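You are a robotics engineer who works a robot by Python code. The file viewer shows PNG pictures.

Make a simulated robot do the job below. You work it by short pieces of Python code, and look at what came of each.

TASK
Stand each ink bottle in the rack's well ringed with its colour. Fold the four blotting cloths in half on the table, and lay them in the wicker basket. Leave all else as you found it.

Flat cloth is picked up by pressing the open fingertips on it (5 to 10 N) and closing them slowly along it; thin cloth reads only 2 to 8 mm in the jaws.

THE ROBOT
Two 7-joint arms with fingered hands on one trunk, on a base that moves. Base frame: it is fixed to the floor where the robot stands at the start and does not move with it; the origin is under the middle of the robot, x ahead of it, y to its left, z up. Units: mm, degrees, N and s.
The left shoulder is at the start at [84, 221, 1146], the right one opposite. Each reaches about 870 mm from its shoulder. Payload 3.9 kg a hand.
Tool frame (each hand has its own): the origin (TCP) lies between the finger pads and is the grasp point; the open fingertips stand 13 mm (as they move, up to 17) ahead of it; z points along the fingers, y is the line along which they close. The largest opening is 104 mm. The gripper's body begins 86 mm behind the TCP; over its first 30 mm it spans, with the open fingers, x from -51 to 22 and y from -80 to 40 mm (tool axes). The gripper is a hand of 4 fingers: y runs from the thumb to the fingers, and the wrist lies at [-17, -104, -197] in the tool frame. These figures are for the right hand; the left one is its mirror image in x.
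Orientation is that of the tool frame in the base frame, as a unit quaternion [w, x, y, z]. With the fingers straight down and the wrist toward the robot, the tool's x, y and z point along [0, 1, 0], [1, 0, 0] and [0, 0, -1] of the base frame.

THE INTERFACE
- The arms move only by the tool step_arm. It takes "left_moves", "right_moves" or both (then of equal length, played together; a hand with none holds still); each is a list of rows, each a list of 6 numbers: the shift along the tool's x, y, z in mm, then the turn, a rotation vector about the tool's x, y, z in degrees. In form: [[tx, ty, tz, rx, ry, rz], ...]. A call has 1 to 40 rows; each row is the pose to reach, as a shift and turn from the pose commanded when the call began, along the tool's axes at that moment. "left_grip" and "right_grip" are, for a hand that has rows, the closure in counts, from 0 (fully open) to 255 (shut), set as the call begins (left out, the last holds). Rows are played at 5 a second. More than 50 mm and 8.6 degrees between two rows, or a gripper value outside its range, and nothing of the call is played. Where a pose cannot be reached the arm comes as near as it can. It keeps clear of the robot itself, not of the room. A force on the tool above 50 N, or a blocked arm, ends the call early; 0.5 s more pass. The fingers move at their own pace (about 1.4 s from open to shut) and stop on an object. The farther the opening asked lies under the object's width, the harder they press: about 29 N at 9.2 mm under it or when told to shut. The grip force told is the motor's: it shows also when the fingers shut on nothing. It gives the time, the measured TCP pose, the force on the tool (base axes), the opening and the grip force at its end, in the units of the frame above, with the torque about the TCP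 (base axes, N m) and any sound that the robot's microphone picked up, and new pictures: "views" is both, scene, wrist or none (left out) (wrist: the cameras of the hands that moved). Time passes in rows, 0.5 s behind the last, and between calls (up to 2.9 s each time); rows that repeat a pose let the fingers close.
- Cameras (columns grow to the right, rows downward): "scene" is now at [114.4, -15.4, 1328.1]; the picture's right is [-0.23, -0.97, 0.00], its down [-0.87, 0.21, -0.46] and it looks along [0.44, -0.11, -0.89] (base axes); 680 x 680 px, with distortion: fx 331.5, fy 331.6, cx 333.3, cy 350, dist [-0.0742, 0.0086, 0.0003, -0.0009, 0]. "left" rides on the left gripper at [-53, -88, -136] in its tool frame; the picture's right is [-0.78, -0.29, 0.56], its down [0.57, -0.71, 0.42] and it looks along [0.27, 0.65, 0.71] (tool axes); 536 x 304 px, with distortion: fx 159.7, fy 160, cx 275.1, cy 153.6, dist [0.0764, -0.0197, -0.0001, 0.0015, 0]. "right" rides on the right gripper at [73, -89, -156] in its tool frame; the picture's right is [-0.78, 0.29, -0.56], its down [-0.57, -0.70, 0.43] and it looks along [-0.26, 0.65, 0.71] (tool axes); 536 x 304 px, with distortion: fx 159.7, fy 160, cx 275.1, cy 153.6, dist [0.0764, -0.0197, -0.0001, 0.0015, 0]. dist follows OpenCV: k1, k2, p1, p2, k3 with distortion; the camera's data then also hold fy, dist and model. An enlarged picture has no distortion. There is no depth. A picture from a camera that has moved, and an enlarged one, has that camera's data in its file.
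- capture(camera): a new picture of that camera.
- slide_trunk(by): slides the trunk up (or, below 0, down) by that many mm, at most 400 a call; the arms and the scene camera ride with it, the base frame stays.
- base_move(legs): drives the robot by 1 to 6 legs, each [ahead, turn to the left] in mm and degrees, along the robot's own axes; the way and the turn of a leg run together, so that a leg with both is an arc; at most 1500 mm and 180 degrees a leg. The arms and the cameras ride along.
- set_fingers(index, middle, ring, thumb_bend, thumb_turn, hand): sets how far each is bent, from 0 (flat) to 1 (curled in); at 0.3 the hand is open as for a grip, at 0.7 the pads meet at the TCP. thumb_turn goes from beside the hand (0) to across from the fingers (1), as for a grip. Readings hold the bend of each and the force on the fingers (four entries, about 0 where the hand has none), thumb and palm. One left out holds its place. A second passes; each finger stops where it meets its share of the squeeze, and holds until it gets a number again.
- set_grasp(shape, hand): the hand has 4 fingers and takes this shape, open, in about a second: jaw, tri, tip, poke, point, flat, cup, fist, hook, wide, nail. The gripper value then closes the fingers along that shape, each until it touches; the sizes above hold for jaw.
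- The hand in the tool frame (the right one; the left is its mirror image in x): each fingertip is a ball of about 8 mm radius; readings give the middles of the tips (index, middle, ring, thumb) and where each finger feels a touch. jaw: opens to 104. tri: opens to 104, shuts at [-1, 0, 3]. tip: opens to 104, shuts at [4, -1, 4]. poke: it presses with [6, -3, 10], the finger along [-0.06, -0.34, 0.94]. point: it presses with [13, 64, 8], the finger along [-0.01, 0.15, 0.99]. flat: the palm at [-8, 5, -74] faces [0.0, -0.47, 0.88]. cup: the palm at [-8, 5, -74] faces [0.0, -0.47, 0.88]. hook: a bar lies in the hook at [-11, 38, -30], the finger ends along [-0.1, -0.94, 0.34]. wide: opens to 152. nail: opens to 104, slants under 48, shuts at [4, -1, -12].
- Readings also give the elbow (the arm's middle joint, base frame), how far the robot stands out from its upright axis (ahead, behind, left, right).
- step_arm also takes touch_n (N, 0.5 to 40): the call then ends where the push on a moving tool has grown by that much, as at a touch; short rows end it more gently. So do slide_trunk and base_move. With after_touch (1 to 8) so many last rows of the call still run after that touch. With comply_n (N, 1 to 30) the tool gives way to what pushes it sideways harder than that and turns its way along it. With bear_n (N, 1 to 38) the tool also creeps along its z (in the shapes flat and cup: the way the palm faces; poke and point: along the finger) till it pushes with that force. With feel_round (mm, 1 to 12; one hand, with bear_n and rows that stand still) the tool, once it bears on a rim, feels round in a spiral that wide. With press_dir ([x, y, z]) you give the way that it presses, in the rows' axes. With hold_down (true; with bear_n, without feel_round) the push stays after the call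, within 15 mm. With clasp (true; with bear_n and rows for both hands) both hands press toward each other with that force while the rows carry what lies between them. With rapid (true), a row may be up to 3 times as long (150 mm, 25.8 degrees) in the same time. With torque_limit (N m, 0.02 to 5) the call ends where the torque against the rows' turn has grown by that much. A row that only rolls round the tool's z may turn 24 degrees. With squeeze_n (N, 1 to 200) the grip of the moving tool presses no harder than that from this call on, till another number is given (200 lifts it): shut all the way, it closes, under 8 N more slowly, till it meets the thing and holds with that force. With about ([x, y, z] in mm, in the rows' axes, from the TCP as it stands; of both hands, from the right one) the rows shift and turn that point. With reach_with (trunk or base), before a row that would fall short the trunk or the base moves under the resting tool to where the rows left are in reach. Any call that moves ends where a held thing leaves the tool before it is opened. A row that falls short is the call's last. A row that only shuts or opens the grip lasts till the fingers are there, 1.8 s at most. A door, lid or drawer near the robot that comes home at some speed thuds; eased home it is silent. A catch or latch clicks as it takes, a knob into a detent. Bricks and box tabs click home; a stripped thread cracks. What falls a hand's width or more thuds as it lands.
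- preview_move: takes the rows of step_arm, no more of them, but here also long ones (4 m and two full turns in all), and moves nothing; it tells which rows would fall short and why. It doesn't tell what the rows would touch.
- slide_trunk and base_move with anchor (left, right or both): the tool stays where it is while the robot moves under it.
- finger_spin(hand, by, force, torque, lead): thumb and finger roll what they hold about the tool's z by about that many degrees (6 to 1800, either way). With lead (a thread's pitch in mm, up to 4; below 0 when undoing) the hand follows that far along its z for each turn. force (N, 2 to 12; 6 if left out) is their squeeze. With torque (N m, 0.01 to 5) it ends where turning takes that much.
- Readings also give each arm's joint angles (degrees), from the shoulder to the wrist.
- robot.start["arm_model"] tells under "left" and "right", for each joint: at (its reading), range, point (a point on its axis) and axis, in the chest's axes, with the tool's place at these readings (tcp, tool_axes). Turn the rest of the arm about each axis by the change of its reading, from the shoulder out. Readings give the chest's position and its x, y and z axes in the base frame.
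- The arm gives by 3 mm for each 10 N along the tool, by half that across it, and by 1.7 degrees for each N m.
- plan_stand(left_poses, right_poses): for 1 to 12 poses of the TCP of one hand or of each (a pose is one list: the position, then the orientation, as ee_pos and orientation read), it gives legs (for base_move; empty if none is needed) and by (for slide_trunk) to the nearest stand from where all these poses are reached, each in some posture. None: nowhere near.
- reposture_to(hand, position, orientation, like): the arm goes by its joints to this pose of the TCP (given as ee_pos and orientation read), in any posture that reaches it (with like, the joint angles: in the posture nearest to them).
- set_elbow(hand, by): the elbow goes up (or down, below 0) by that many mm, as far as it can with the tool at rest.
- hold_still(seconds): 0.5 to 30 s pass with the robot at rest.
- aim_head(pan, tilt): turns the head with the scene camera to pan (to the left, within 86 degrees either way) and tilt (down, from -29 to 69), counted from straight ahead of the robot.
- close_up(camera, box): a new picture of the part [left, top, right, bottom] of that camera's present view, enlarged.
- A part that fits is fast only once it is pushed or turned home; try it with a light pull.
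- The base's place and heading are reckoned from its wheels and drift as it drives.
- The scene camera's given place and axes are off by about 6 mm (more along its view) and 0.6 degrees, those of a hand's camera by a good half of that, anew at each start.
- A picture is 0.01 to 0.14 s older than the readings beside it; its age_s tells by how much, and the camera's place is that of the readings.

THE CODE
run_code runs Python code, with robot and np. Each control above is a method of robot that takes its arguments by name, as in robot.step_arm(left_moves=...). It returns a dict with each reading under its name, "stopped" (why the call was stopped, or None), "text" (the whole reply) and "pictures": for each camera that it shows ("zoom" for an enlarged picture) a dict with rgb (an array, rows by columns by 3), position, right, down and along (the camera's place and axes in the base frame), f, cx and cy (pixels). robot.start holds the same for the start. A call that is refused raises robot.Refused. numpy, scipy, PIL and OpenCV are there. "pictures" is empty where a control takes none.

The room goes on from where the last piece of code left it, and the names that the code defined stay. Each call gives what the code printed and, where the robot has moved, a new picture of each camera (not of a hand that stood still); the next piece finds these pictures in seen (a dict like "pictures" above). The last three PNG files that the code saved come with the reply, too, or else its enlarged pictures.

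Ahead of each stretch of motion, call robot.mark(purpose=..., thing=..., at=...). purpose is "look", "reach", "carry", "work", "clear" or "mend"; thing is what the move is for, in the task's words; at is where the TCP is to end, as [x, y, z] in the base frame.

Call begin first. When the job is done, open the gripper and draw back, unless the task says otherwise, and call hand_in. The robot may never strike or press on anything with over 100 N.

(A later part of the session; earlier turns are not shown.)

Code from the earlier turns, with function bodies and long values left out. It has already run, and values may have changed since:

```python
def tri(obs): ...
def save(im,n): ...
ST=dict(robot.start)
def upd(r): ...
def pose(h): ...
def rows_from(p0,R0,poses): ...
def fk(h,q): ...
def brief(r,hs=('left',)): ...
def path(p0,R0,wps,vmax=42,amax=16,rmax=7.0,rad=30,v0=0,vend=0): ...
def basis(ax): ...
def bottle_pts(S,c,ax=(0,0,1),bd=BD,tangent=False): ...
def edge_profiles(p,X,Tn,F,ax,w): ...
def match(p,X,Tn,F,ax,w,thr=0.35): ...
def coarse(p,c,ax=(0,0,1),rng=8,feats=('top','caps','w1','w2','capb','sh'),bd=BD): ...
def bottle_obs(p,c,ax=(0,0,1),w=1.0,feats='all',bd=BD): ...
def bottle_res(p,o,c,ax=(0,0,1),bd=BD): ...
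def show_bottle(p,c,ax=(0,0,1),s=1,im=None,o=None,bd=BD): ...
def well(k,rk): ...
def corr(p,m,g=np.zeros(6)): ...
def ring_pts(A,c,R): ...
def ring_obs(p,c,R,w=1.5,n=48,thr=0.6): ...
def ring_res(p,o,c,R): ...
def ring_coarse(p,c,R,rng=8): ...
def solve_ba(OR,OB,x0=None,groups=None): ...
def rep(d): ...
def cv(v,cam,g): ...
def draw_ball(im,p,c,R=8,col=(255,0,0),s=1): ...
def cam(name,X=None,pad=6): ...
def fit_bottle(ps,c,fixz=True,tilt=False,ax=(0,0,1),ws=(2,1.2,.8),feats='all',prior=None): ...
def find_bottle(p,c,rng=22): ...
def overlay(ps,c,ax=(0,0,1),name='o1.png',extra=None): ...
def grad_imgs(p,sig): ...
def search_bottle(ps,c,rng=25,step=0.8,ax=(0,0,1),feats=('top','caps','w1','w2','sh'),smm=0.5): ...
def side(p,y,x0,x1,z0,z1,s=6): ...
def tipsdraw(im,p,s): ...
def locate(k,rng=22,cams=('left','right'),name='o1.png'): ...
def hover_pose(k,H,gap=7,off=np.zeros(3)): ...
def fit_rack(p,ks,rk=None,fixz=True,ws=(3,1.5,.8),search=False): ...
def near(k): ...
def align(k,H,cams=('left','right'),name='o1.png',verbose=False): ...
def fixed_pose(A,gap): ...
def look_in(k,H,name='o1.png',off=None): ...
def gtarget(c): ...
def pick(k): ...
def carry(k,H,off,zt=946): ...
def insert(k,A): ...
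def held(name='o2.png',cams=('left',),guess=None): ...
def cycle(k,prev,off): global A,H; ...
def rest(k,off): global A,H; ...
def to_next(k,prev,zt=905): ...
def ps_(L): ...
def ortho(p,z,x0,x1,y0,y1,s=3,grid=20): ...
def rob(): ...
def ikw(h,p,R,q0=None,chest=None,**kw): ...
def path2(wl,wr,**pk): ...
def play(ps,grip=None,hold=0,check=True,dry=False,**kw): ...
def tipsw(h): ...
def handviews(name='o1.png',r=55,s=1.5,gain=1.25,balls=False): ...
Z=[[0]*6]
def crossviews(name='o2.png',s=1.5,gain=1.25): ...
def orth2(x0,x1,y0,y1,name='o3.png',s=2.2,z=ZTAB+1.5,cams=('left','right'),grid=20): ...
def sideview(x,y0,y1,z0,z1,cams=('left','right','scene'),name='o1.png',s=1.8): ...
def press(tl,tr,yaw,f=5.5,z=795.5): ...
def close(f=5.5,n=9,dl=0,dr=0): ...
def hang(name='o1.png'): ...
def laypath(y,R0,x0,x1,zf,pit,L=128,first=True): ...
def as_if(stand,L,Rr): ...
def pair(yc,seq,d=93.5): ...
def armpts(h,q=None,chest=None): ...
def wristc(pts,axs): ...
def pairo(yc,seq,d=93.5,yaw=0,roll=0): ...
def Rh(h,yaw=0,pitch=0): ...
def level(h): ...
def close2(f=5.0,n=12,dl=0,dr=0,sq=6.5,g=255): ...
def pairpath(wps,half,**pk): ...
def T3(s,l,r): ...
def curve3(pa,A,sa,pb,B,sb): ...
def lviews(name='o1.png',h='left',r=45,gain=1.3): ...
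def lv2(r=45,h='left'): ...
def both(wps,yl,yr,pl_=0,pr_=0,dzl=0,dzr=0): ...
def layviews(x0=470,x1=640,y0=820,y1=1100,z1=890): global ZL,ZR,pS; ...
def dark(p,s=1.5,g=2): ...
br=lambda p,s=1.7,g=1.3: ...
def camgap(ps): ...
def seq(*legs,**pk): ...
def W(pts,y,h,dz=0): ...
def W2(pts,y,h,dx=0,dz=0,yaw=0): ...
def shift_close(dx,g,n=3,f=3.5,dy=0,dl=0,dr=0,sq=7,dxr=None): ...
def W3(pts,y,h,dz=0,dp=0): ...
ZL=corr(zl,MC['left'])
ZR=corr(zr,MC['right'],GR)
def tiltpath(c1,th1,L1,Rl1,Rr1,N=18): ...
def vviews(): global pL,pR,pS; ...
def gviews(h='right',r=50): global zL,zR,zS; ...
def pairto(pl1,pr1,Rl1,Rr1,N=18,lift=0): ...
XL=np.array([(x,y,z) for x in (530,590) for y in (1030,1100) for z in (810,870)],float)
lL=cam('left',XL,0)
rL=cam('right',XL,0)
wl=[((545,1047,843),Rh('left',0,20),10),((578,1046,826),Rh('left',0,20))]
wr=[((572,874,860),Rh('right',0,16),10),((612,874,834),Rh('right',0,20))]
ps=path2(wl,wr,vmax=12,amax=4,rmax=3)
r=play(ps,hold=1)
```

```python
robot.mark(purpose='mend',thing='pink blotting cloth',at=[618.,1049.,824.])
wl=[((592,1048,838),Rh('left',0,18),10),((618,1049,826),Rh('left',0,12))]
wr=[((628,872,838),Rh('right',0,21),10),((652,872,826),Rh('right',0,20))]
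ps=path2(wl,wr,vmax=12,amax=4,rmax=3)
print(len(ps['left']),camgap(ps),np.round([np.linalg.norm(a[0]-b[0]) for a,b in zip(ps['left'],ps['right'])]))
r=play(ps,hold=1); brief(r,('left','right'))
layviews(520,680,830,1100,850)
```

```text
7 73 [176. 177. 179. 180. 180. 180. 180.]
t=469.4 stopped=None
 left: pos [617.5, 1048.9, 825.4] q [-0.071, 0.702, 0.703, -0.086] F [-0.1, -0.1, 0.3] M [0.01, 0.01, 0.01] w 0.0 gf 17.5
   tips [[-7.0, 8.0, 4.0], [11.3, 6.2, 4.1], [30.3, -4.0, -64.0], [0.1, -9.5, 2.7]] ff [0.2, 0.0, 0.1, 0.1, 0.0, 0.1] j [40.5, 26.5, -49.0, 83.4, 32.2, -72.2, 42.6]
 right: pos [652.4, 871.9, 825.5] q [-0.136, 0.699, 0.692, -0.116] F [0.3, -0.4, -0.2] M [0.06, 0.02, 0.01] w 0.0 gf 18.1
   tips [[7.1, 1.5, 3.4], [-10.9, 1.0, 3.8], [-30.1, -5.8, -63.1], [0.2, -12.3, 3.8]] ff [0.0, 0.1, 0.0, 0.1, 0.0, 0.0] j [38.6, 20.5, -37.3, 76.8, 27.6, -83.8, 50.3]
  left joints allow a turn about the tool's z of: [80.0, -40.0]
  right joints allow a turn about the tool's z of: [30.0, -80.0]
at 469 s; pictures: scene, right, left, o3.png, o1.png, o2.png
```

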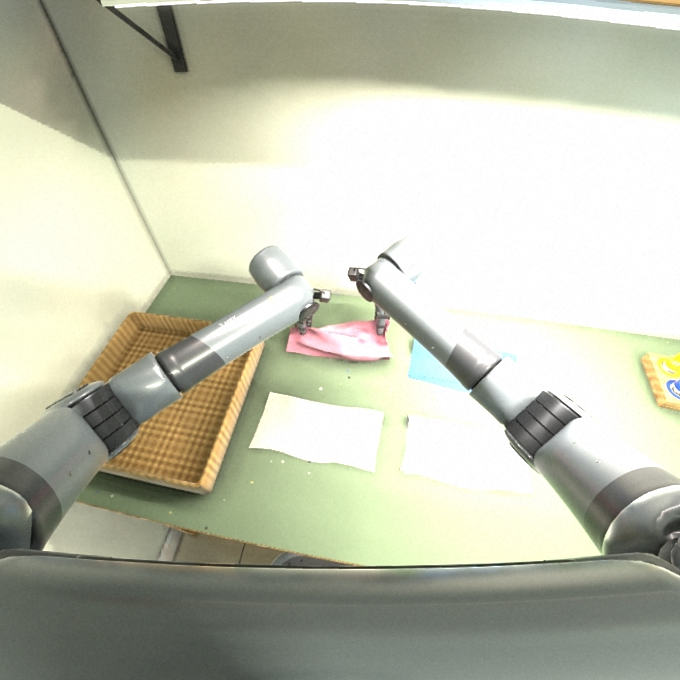

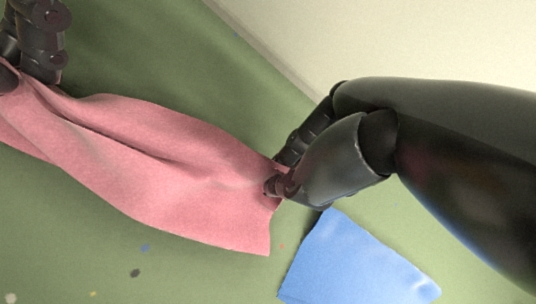

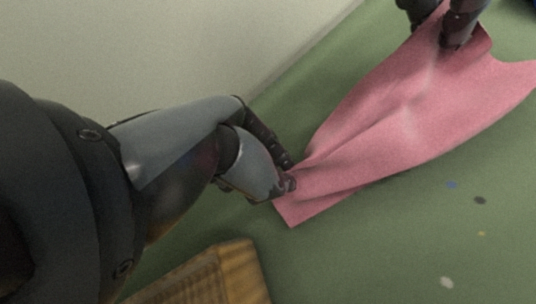

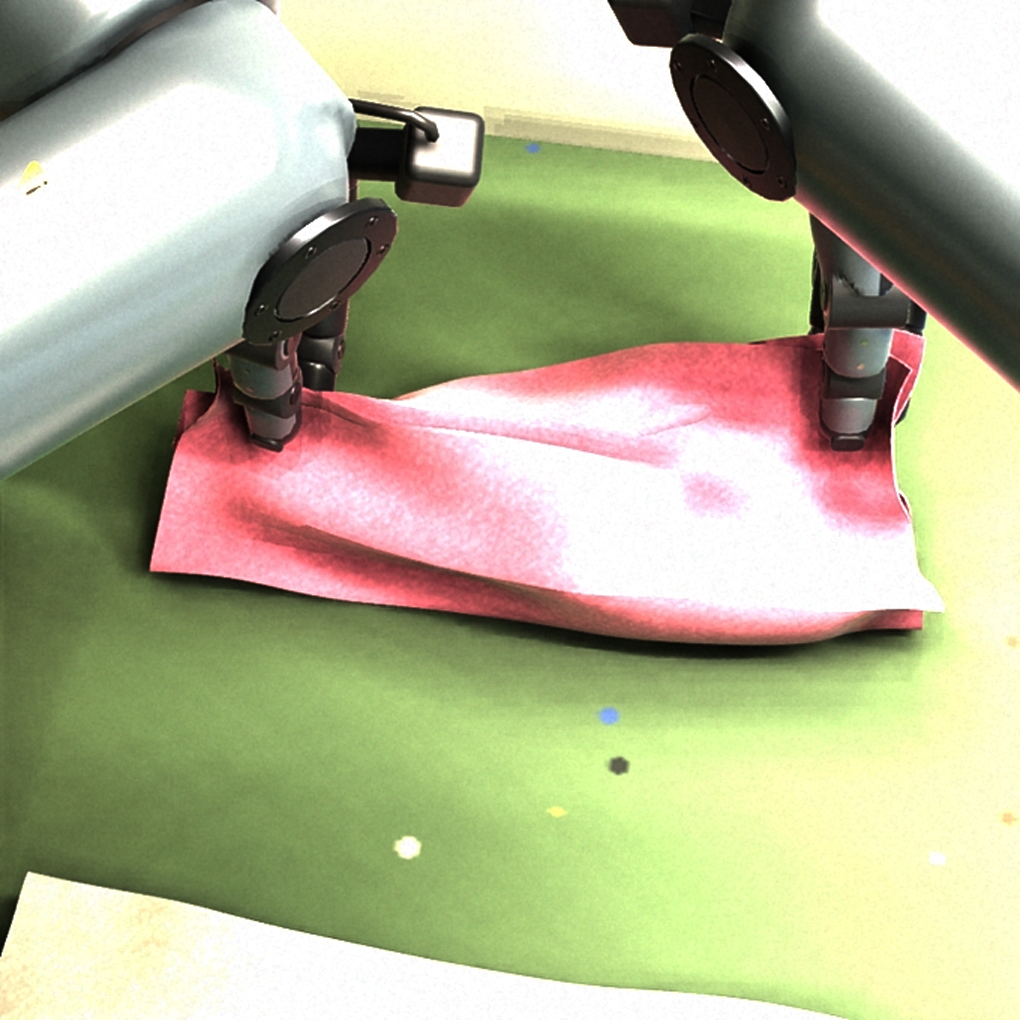

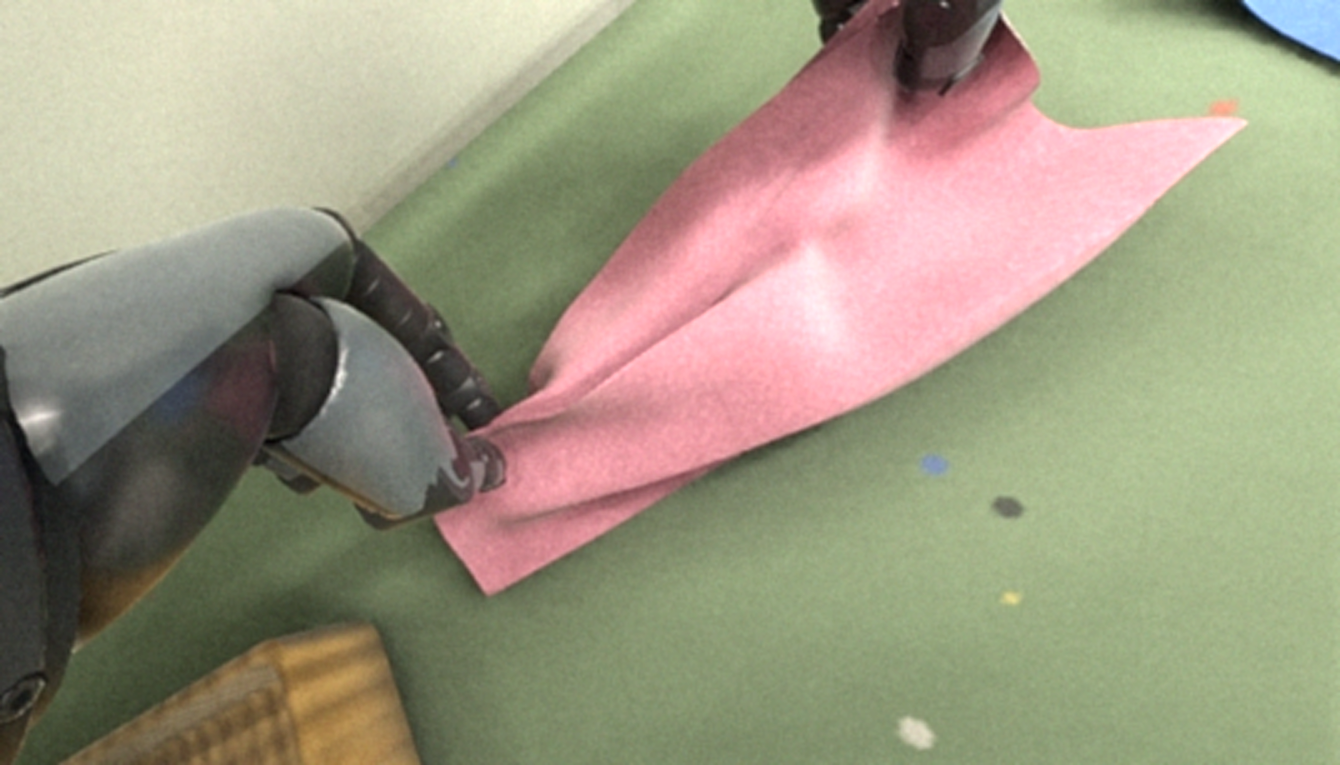

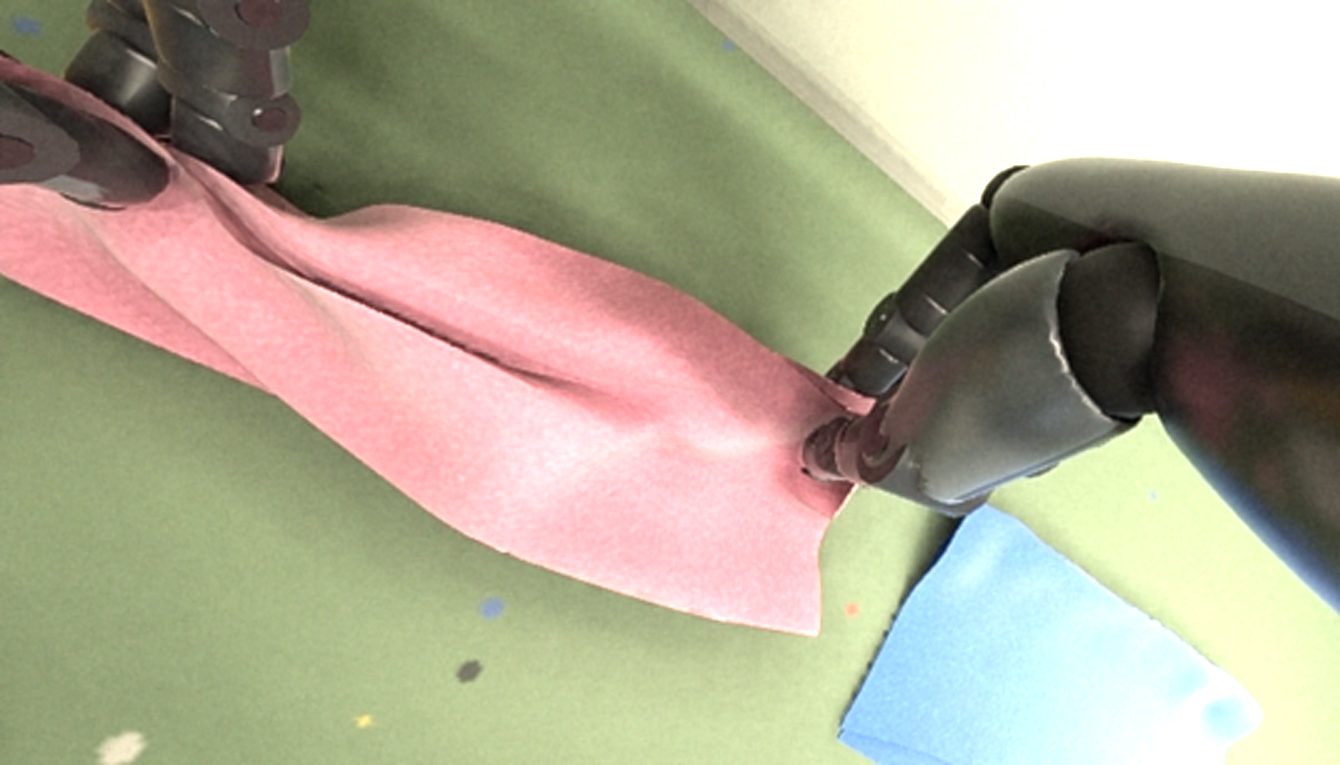

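```python
robot.mark(purpose='mend',thing='pink blotting cloth',at=[622.,1049.,796.])
wl=[((629,1049,817),Rh('left',0,-6),5),((622,1049,796),Rh('left',0,-3))]
wr=[((661,873,818),Rh('right',0,18),5),((664,874,807),Rh('right',0,18))]
ps=path2(wl,wr,vmax=9,amax=4,rmax=4)
print(len(ps['left']),camgap(ps),np.round([np.linalg.norm(a[0]-b[0]) for a,b in zip(ps['left'],ps['right'])]))
r=play(ps,hold=1); brief(r,('left','right'))
layviews(540,700,830,1100,820)
```

```text
10 91 [180. 180. 180. 180. 179. 179. 179. 180. 180. 180.]
t=471.7 stopped=None
 left: pos [623.0, 1049.6, 796.4] q [0.028, 0.706, 0.707, 0.011] F [0.1, -0.1, 0.4] M [0.02, 0.01, 0.01] w 0.0 gf 18.1
   tips [[-7.0, 8.0, 4.0], [11.3, 6.2, 4.1], [30.3, -4.0, -64.0], [0.1, -9.5, 2.7]] ff [0.0, 0.0, 0.1, 0.1, 0.0, 0.0] j [31.0, 28.6, -51.8, 87.0, 12.3, -55.4, 51.9]
 right: pos [663.3, 874.1, 807.1] q [-0.123, 0.699, 0.697, -0.106] F [0.1, -0.6, 0.0] M [0.08, 0.01, 0.01] w 0.0 gf 18.2
   tips [[7.1, 1.5, 3.4], [-10.9, 1.0, 3.8], [-30.1, -5.8, -63.1], [0.2, -12.3, 3.8]] ff [0.0, 0.1, 0.0, 0.1, 0.0, 0.0] j [39.0, 19.4, -38.8, 72.5, 26.0, -78.9, 49.9]
  left joints allow a turn about the tool's z of: [100.0, -60.0]
  right joints allow a turn about the tool's z of: [60.0, -80.0]
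at 472 s; pictures: scene, right, left, o3.png, o1.png, o2.png
```

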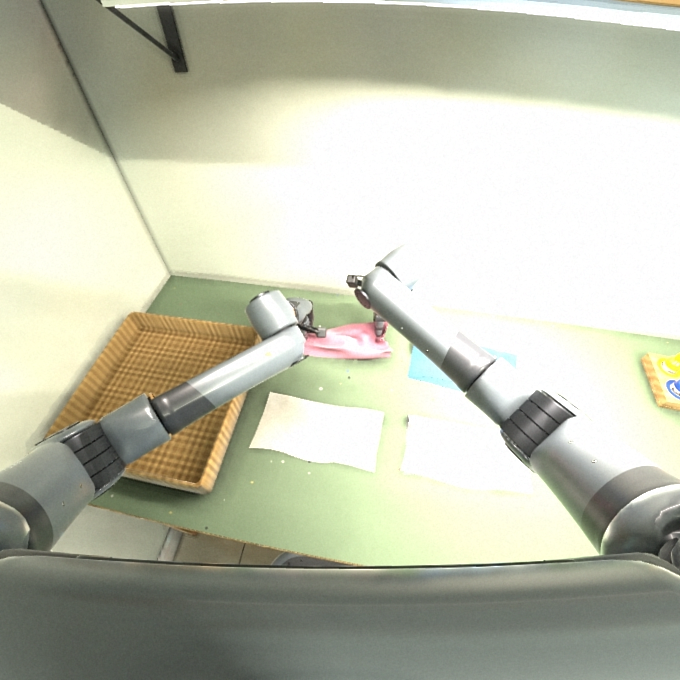

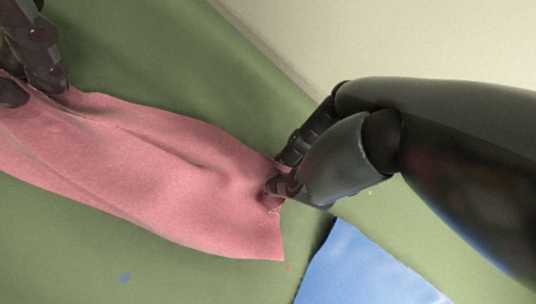

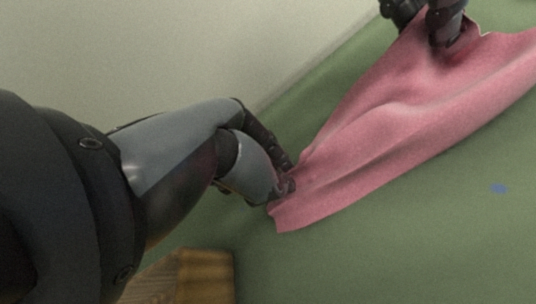

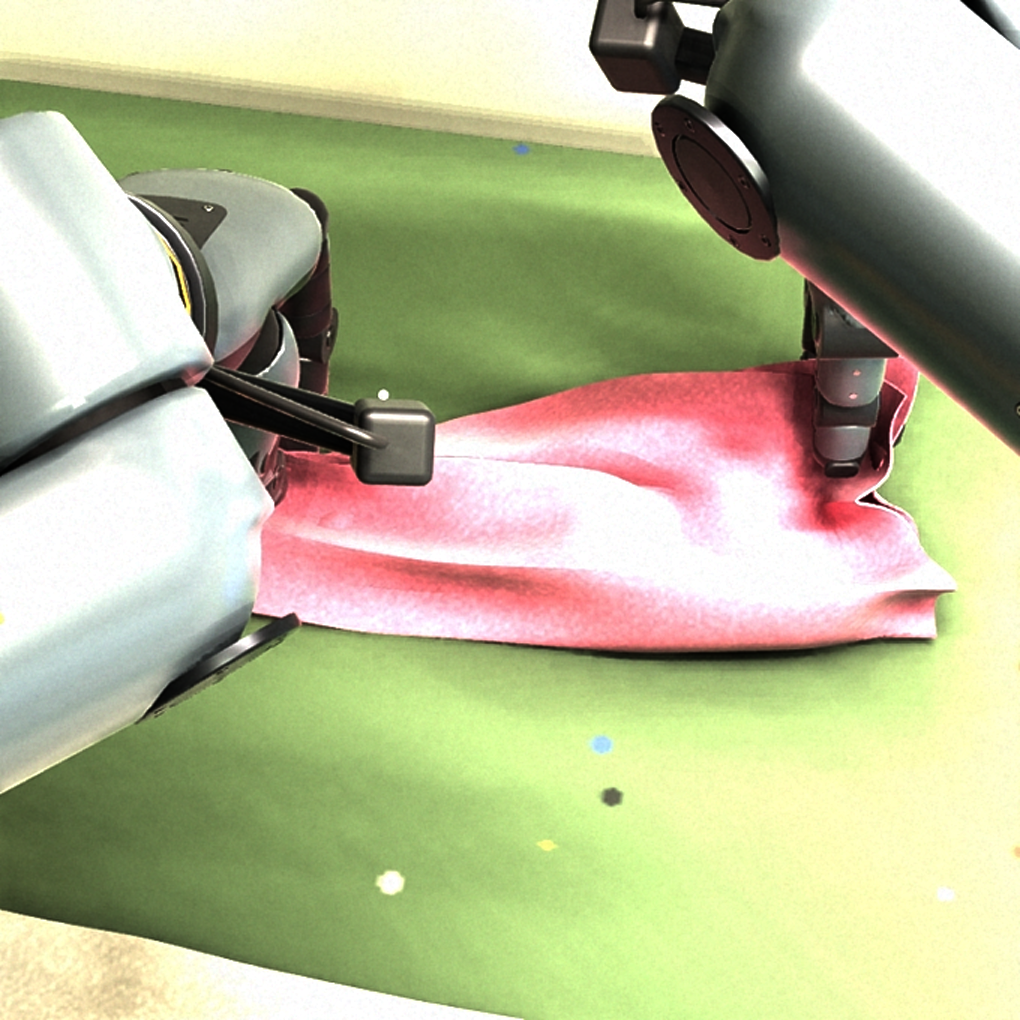

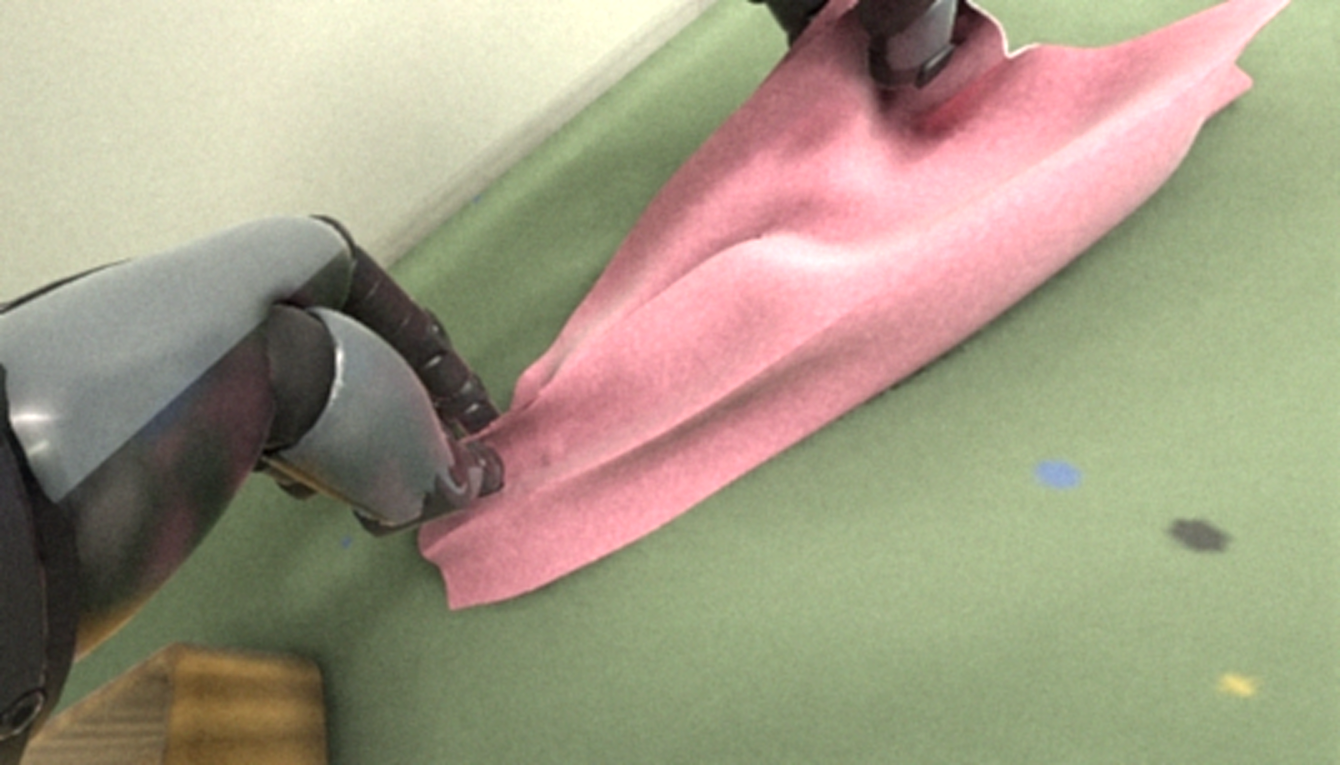

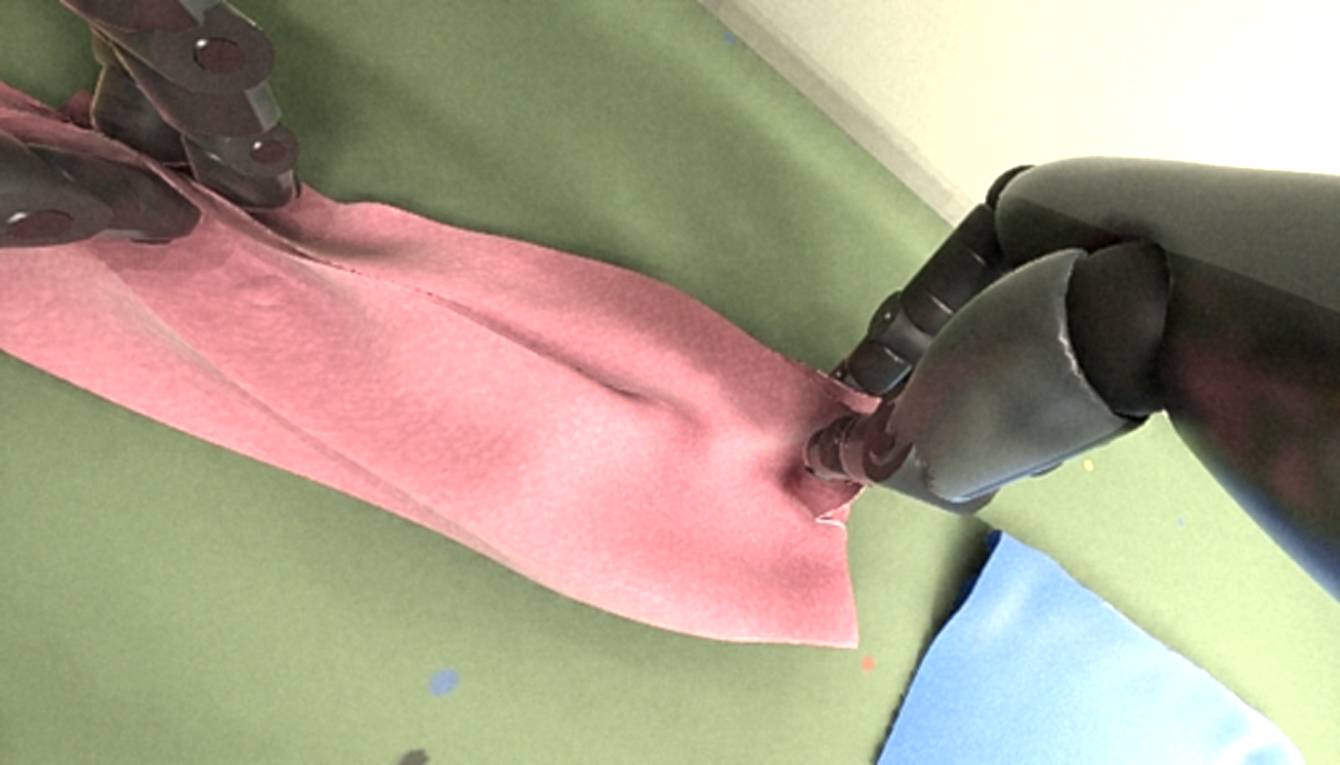

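```python
robot.mark(purpose='mend',thing='pink blotting cloth',at=[657.,1050.,792.])
p0,R0=pose('left'); R1=Rh('left',0,-1)
r=upd(robot.step_arm(left_moves=rows_from(p0,R0,[(p0+[2,0,-3],R1)]*3),bear_n=2.5)); print(ST['left_ee_pos'],ST['left_ft_force'],level('left'))
for dx,g in ((17,195),(16,128)):
    p0,R0=pose('left')
    r=upd(robot.step_arm(left_moves=rows_from(p0,R0,[(p0+[dx*0.6,0,0],R0),(p0+[dx,0,0],R0)]),bear_n=2.5,left_grip=g)); print(ST['stopped'],ST['left_ee_pos'],ST['left_ft_force'],level('left'),ST['left_fingertips'])
layviews(540,700,830,1100,820)
```

```text
[624.5, 1049.1, 793.5] [-0.9, 0.4, 2.7] 0.3
None [641.2, 1049.0, 792.6] [-0.3, -0.2, 0.2] 43.6 [[-9.1, 19.7, 4.0], [11.3, 21.4, 3.6], [29.7, -7.0, -54.0], [0.5, -22.0, 3.0]]
None [657.8, 1049.8, 791.6] [0.4, -0.3, 2.0] -22.4 [[-10.4, 33.2, 4.3], [11.3, 34.6, 3.9], [29.7, -7.0, -54.0], [-0.4, -37.3, 2.7]]
at 474 s; pictures: scene, left, o3.png, o1.png, o2.png
```

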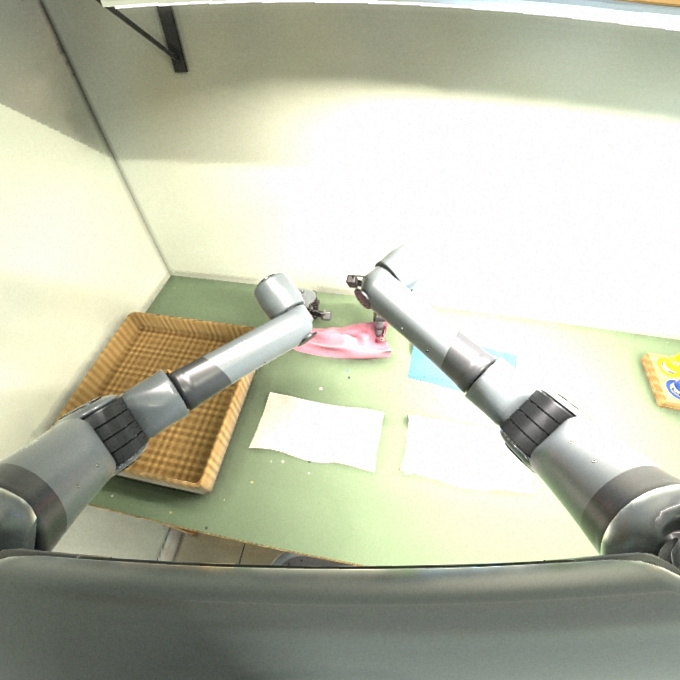

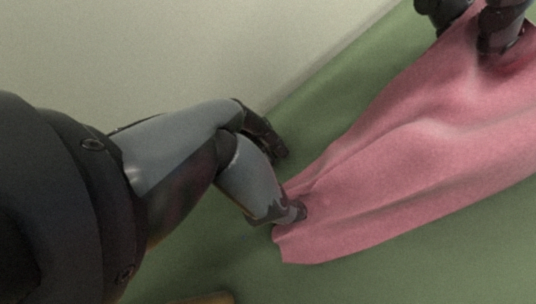

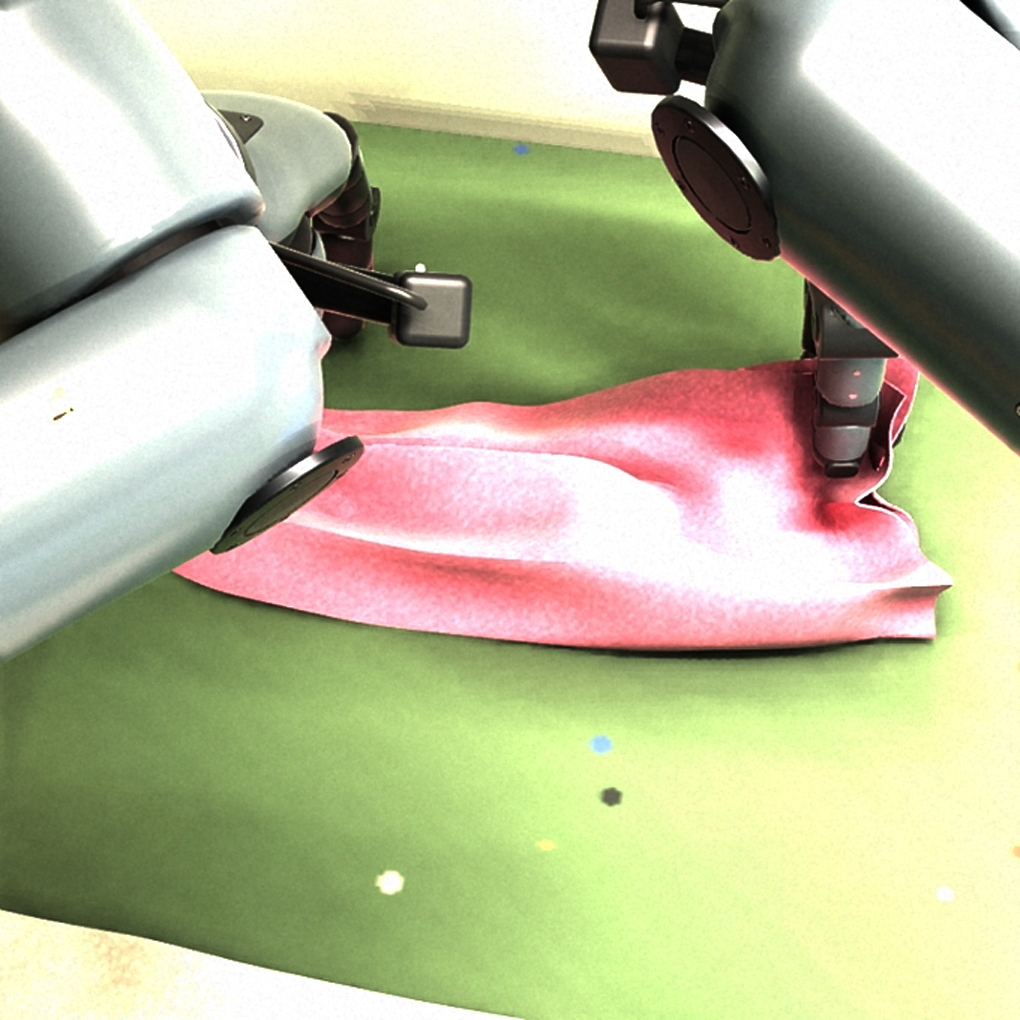

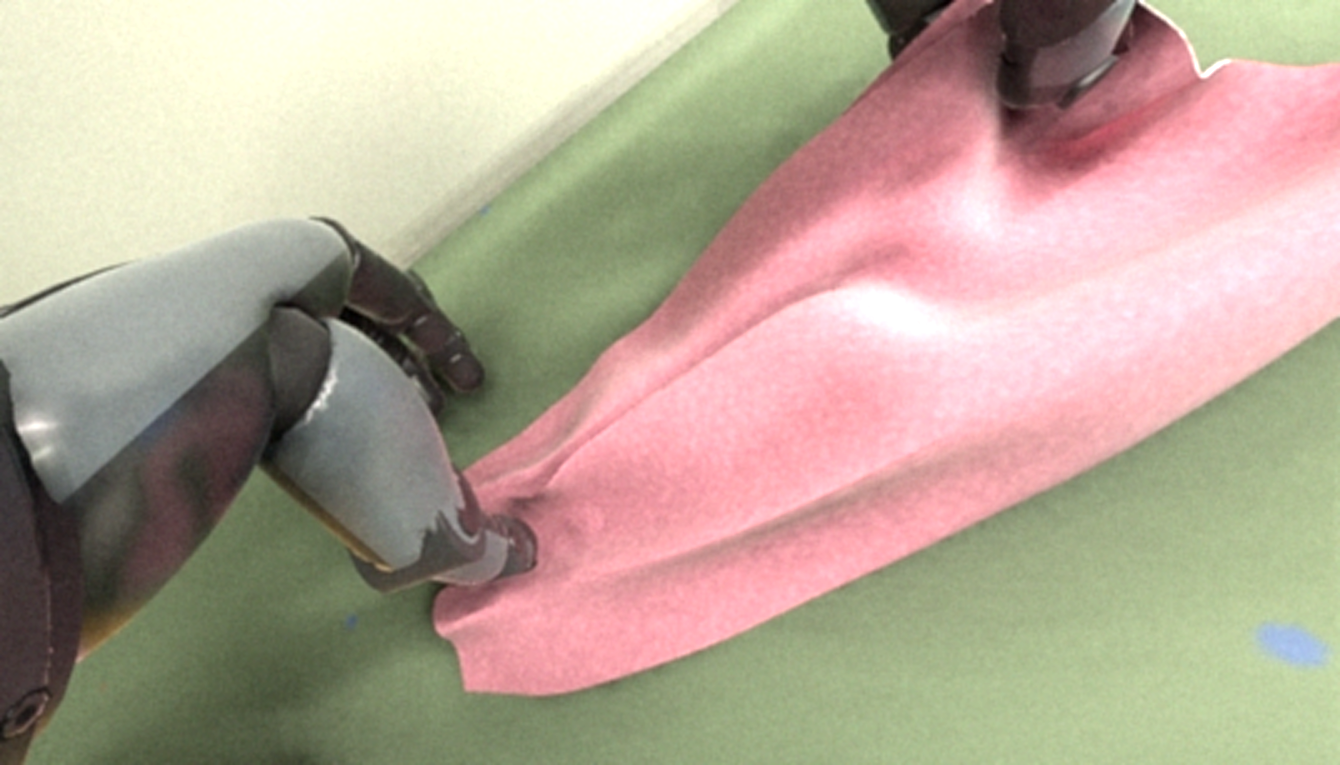

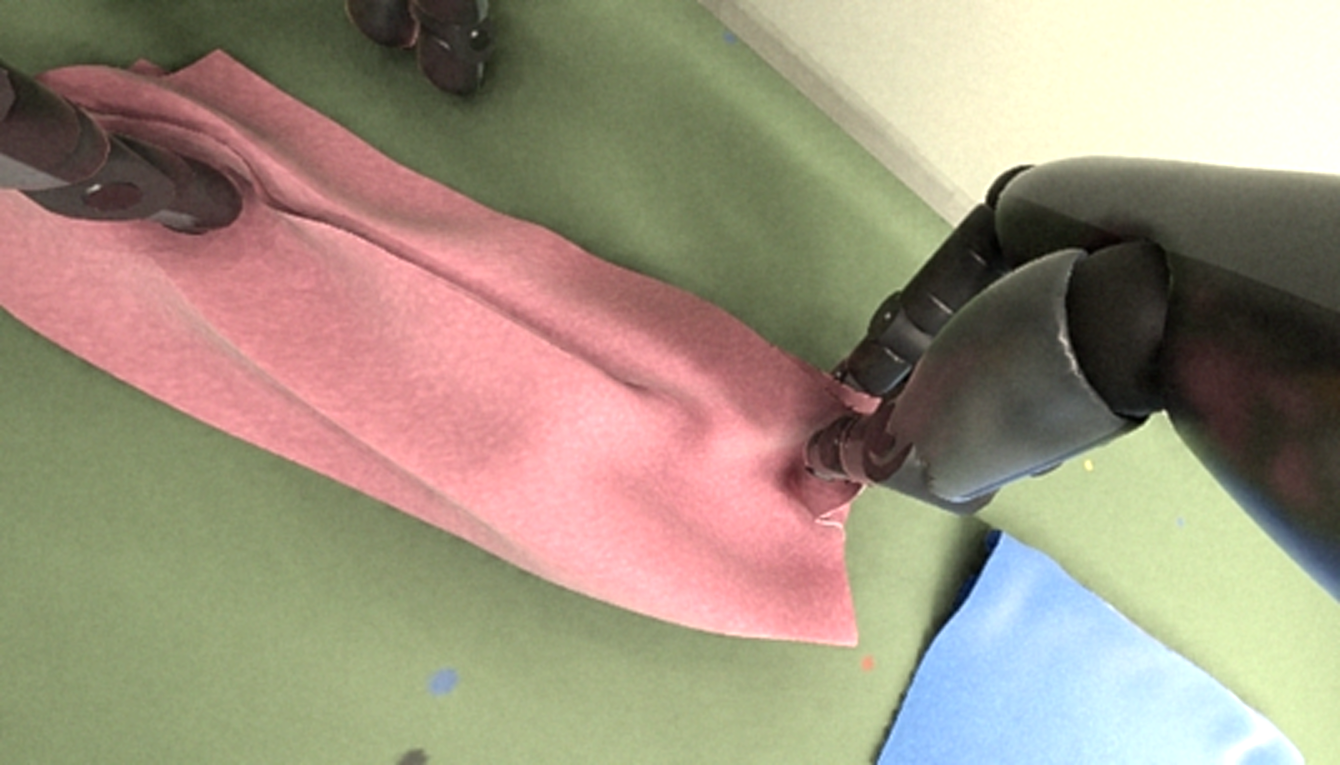

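```python
pl,Rl=pose('left'); pr,Rr=pose('right')
robot.mark(purpose='mend',thing='pink blotting cloth',at=[650.,878.,840.])
wr0=[(pr+[10,0,-1],Rr)]
play({'right':path(pr,Rr,wr0,vmax=8,amax=5)})
pr,Rr=pose('right')
wr=[(pr+[14,0,1],Rr,6),(pr+[28,0,10],Rr,10),(pr+[22,0,36],Rh('right',0,12),12),((640,878,842),Rh('right',0,4))]
wl=[(pl+[0,0,22],Rl,10),((625,1046,835),Rh('left',0,0))]
ps=path2(wl,wr,vmax=14,amax=4,rmax=3)
ps={h:[pose(h)]*1+v for h,v in ps.items()}
print(camgap(ps))
r=play(ps,right_grip=175,left_grip=145); brief(r,('left','right'))
layviews(540,720,830,1100,820)
orth2(540,740,800,1120,'o4.png',s=2.0,cams=('left','scene','right'))
```

```text
65
t=479.2 stopped=None
 left: pos [625.3, 1045.9, 833.5] q [0.007, 0.706, 0.708, -0.007] F [0.2, 0.0, 0.0] M [0.01, 0.04, -0.01] w 44.5 gf 0.1
   tips [[-10.2, 30.1, 3.8], [10.5, 30.6, 3.4], [29.7, -7.0, -54.0], [0.0, -30.9, 3.1]] ff [0.1, 0.1, 0.1, 0.1, 0.0, 0.0] j [34.3, 28.8, -49.5, 90.4, 18.4, -63.6, 48.7]
 right: pos [640.1, 877.2, 841.8] q [-0.034, 0.706, 0.707, -0.015] F [0.5, -0.7, -0.1] M [0.09, 0.06, 0.05] w 33.4 gf 0.1
   tips [[9.3, 24.2, 3.9], [-10.8, 24.4, 4.3], [-30.1, -6.5, -53.7], [-0.1, -25.0, 2.7]] ff [0.0, 0.0, 0.0, 0.0, 0.1, 0.0] j [29.5, 24.7, -41.8, 92.6, 10.9, -77.9, 59.1]
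  left joints allow a turn about the tool's z of: [100.0, -30.0]
  right joints allow a turn about the tool's z of: [20.0, -130.0]
at 479 s; pictures: scene, right, left, o1.png, o2.png, o4.png
```

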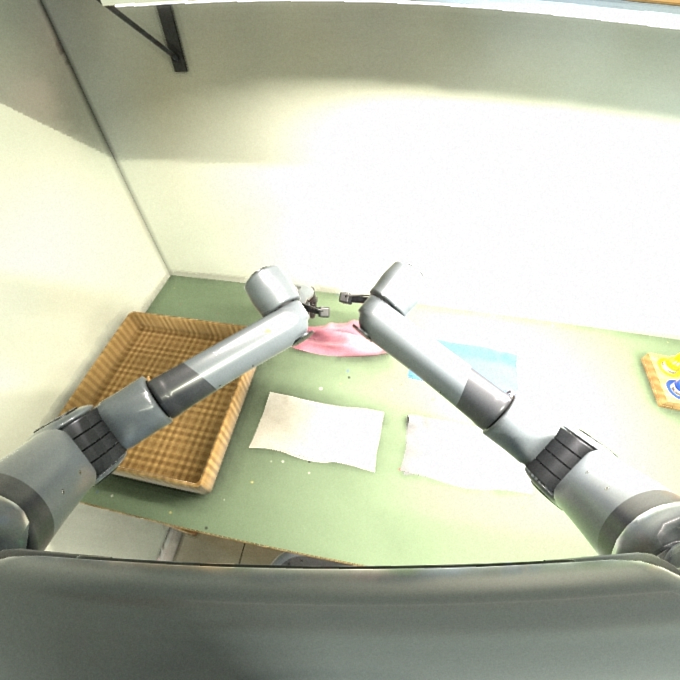

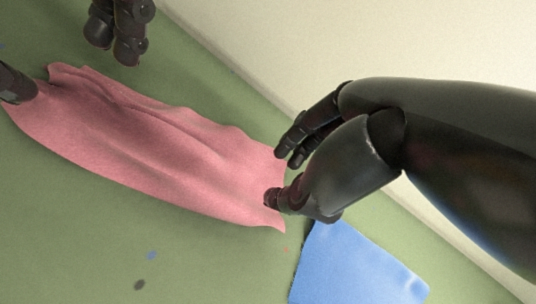

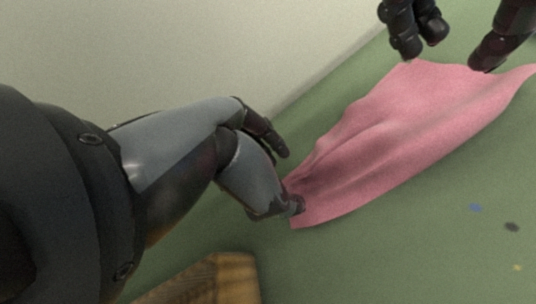

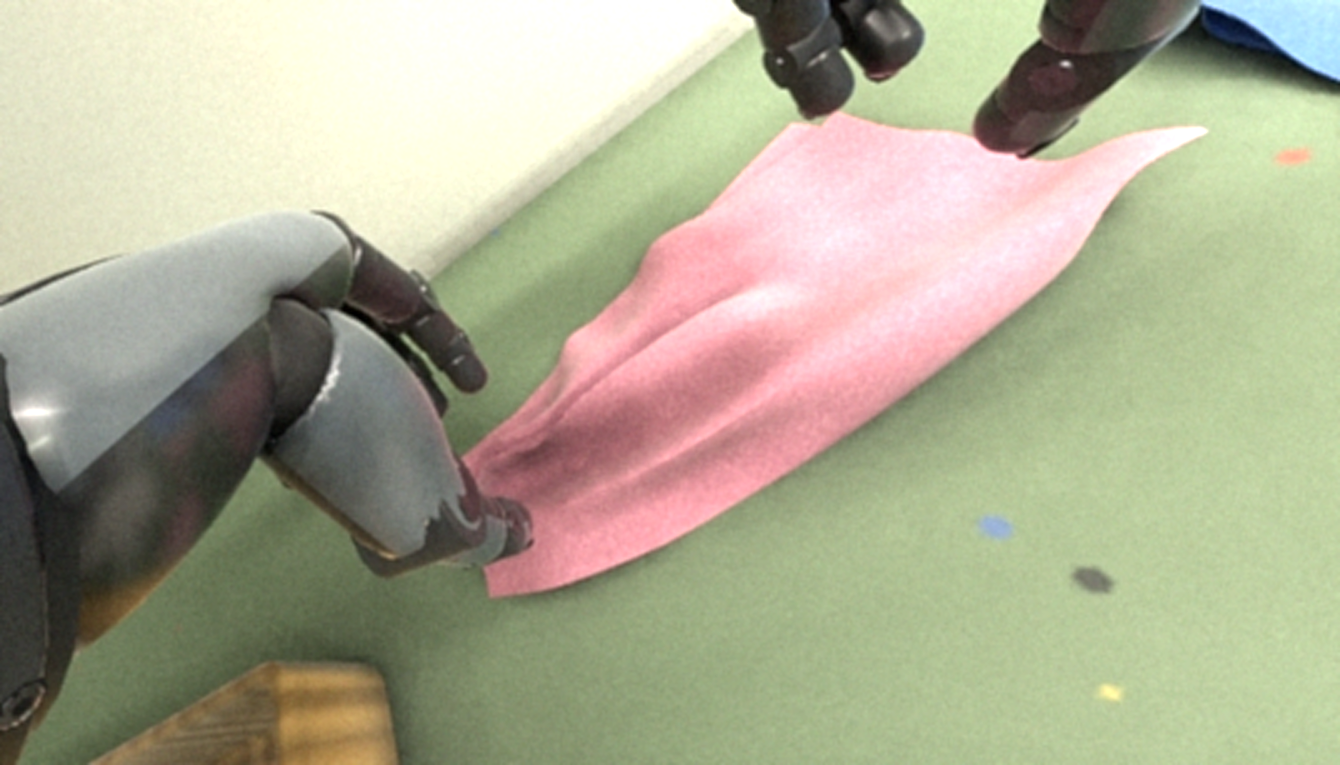

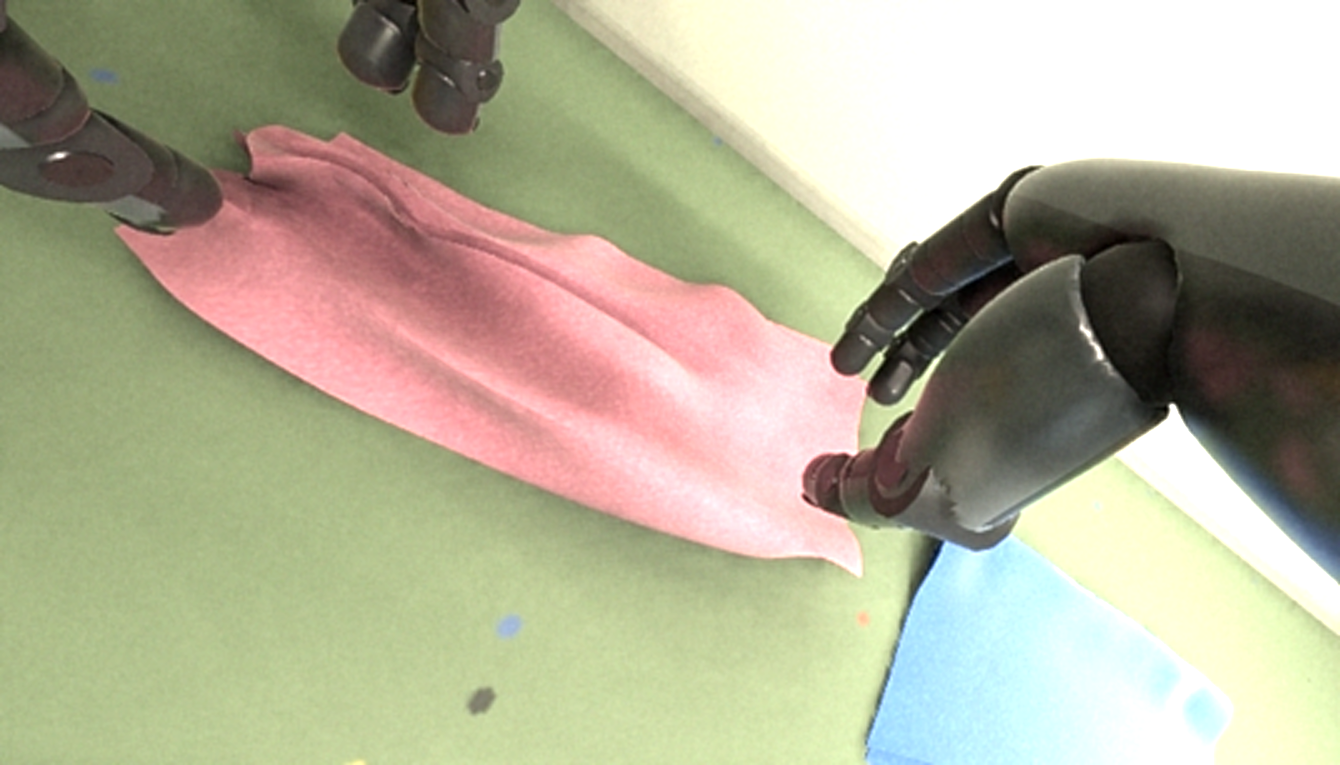

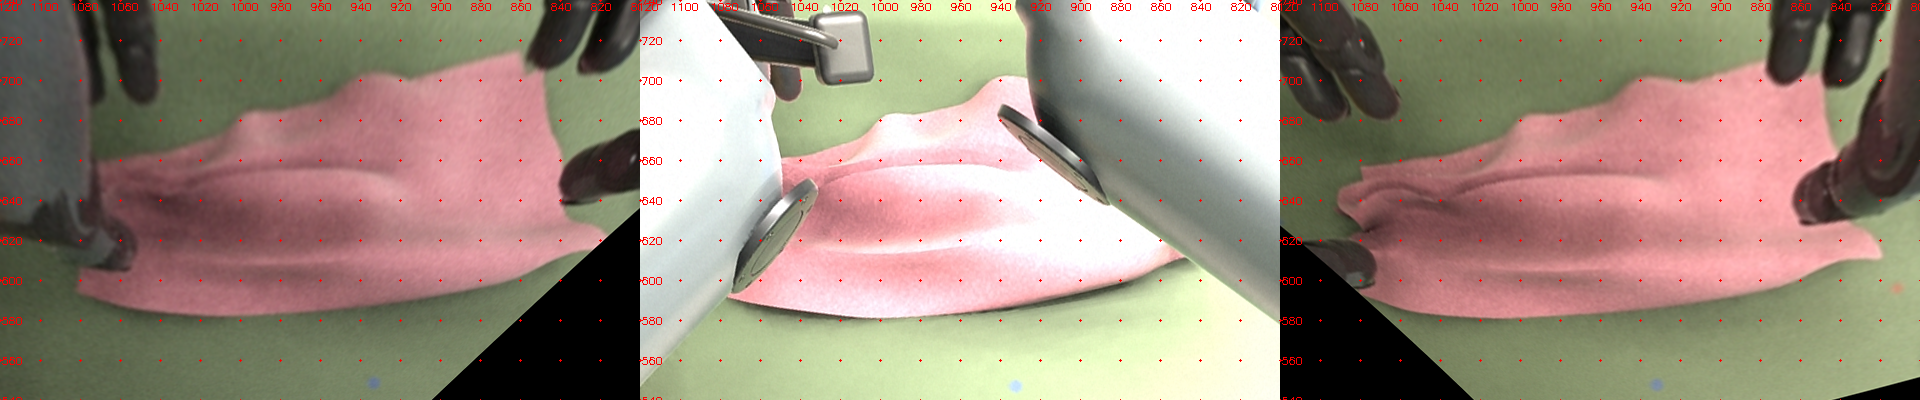

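```python
robot.mark(purpose='mend',thing='pink blotting cloth',at=[624.,1049.,792.])
RL=Rh('left',0,0.3); RR=Rh('right',4,0.5)
wl=[((624,1049,812),RL,6),((624,1049,795.5),RL)]
wr=[((650,880,815),RR,6),((650,880,796),RR)]
ps=path2(wl,wr,vmax=14,amax=7); print(camgap(ps))
play(ps,left_grip=145,right_grip=85)
r=upd(robot.step_arm(left_moves=Z*5,right_moves=Z*5,bear_n=4)); brief(r,('left','right')); print(level('left'),level('right'))
print(tipsw('left').round(1),tipsw('right').round(1))
crossviews('o2.png',gain=1.15); orth2(540,740,800,1120,'o1.png',s=2.8)
```

```text
64
t=482.4 stopped=None
 left: pos [623.8, 1048.7, 792.1] q [0.005, 0.709, 0.705, -0.011] F [0.7, 0.6, 4.5] M [0.03, -0.14, 0.0] w 45.1 gf 0.1
   tips [[-10.2, 30.1, 3.8], [10.5, 30.6, 3.4], [29.7, -7.0, -54.0], [0.0, -30.9, 3.1]] ff [0.0, 0.1, 0.0, 0.0, 0.0, 0.1] j [32.8, 27.0, -51.0, 84.5, 16.9, -57.9, 48.2]
 right: pos [649.9, 880.1, 793.2] q [-0.012, 0.682, 0.731, 0.002] F [0.4, -0.8, 3.3] M [0.04, -0.13, 0.03] w 66.0 gf 0.1
   tips [[10.2, 42.7, 4.4], [-11.0, 42.0, 3.8], [-30.1, -6.5, -53.7], [-0.4, -42.7, 2.8]] ff [0.0, 0.0, 0.0, 0.1, 0.1, 0.0] j [28.0, 23.7, -45.0, 85.1, 6.9, -66.2, 58.3]
  left_mean force: [0.2, 0.25, 1.98]
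  right_mean force: [0.29, -0.66, 2.43]
  left joints allow a turn about the tool's z of: [90.0, -30.0]
  right joints allow a turn about the tool's z of: [30.0, -110.0]
29.2 37.9
[[ 653.8 1038.2  788.3]
 [ 654.4 1058.9  788.2]
 [ 592.9 1048.8  789.3]] [[691.7 893.3 788.4]
 [692.5 872.1 788.6]
 [607.3 876.8 791. ]]
at 482 s; pictures: scene, right, left, o2.png, o1.png
```

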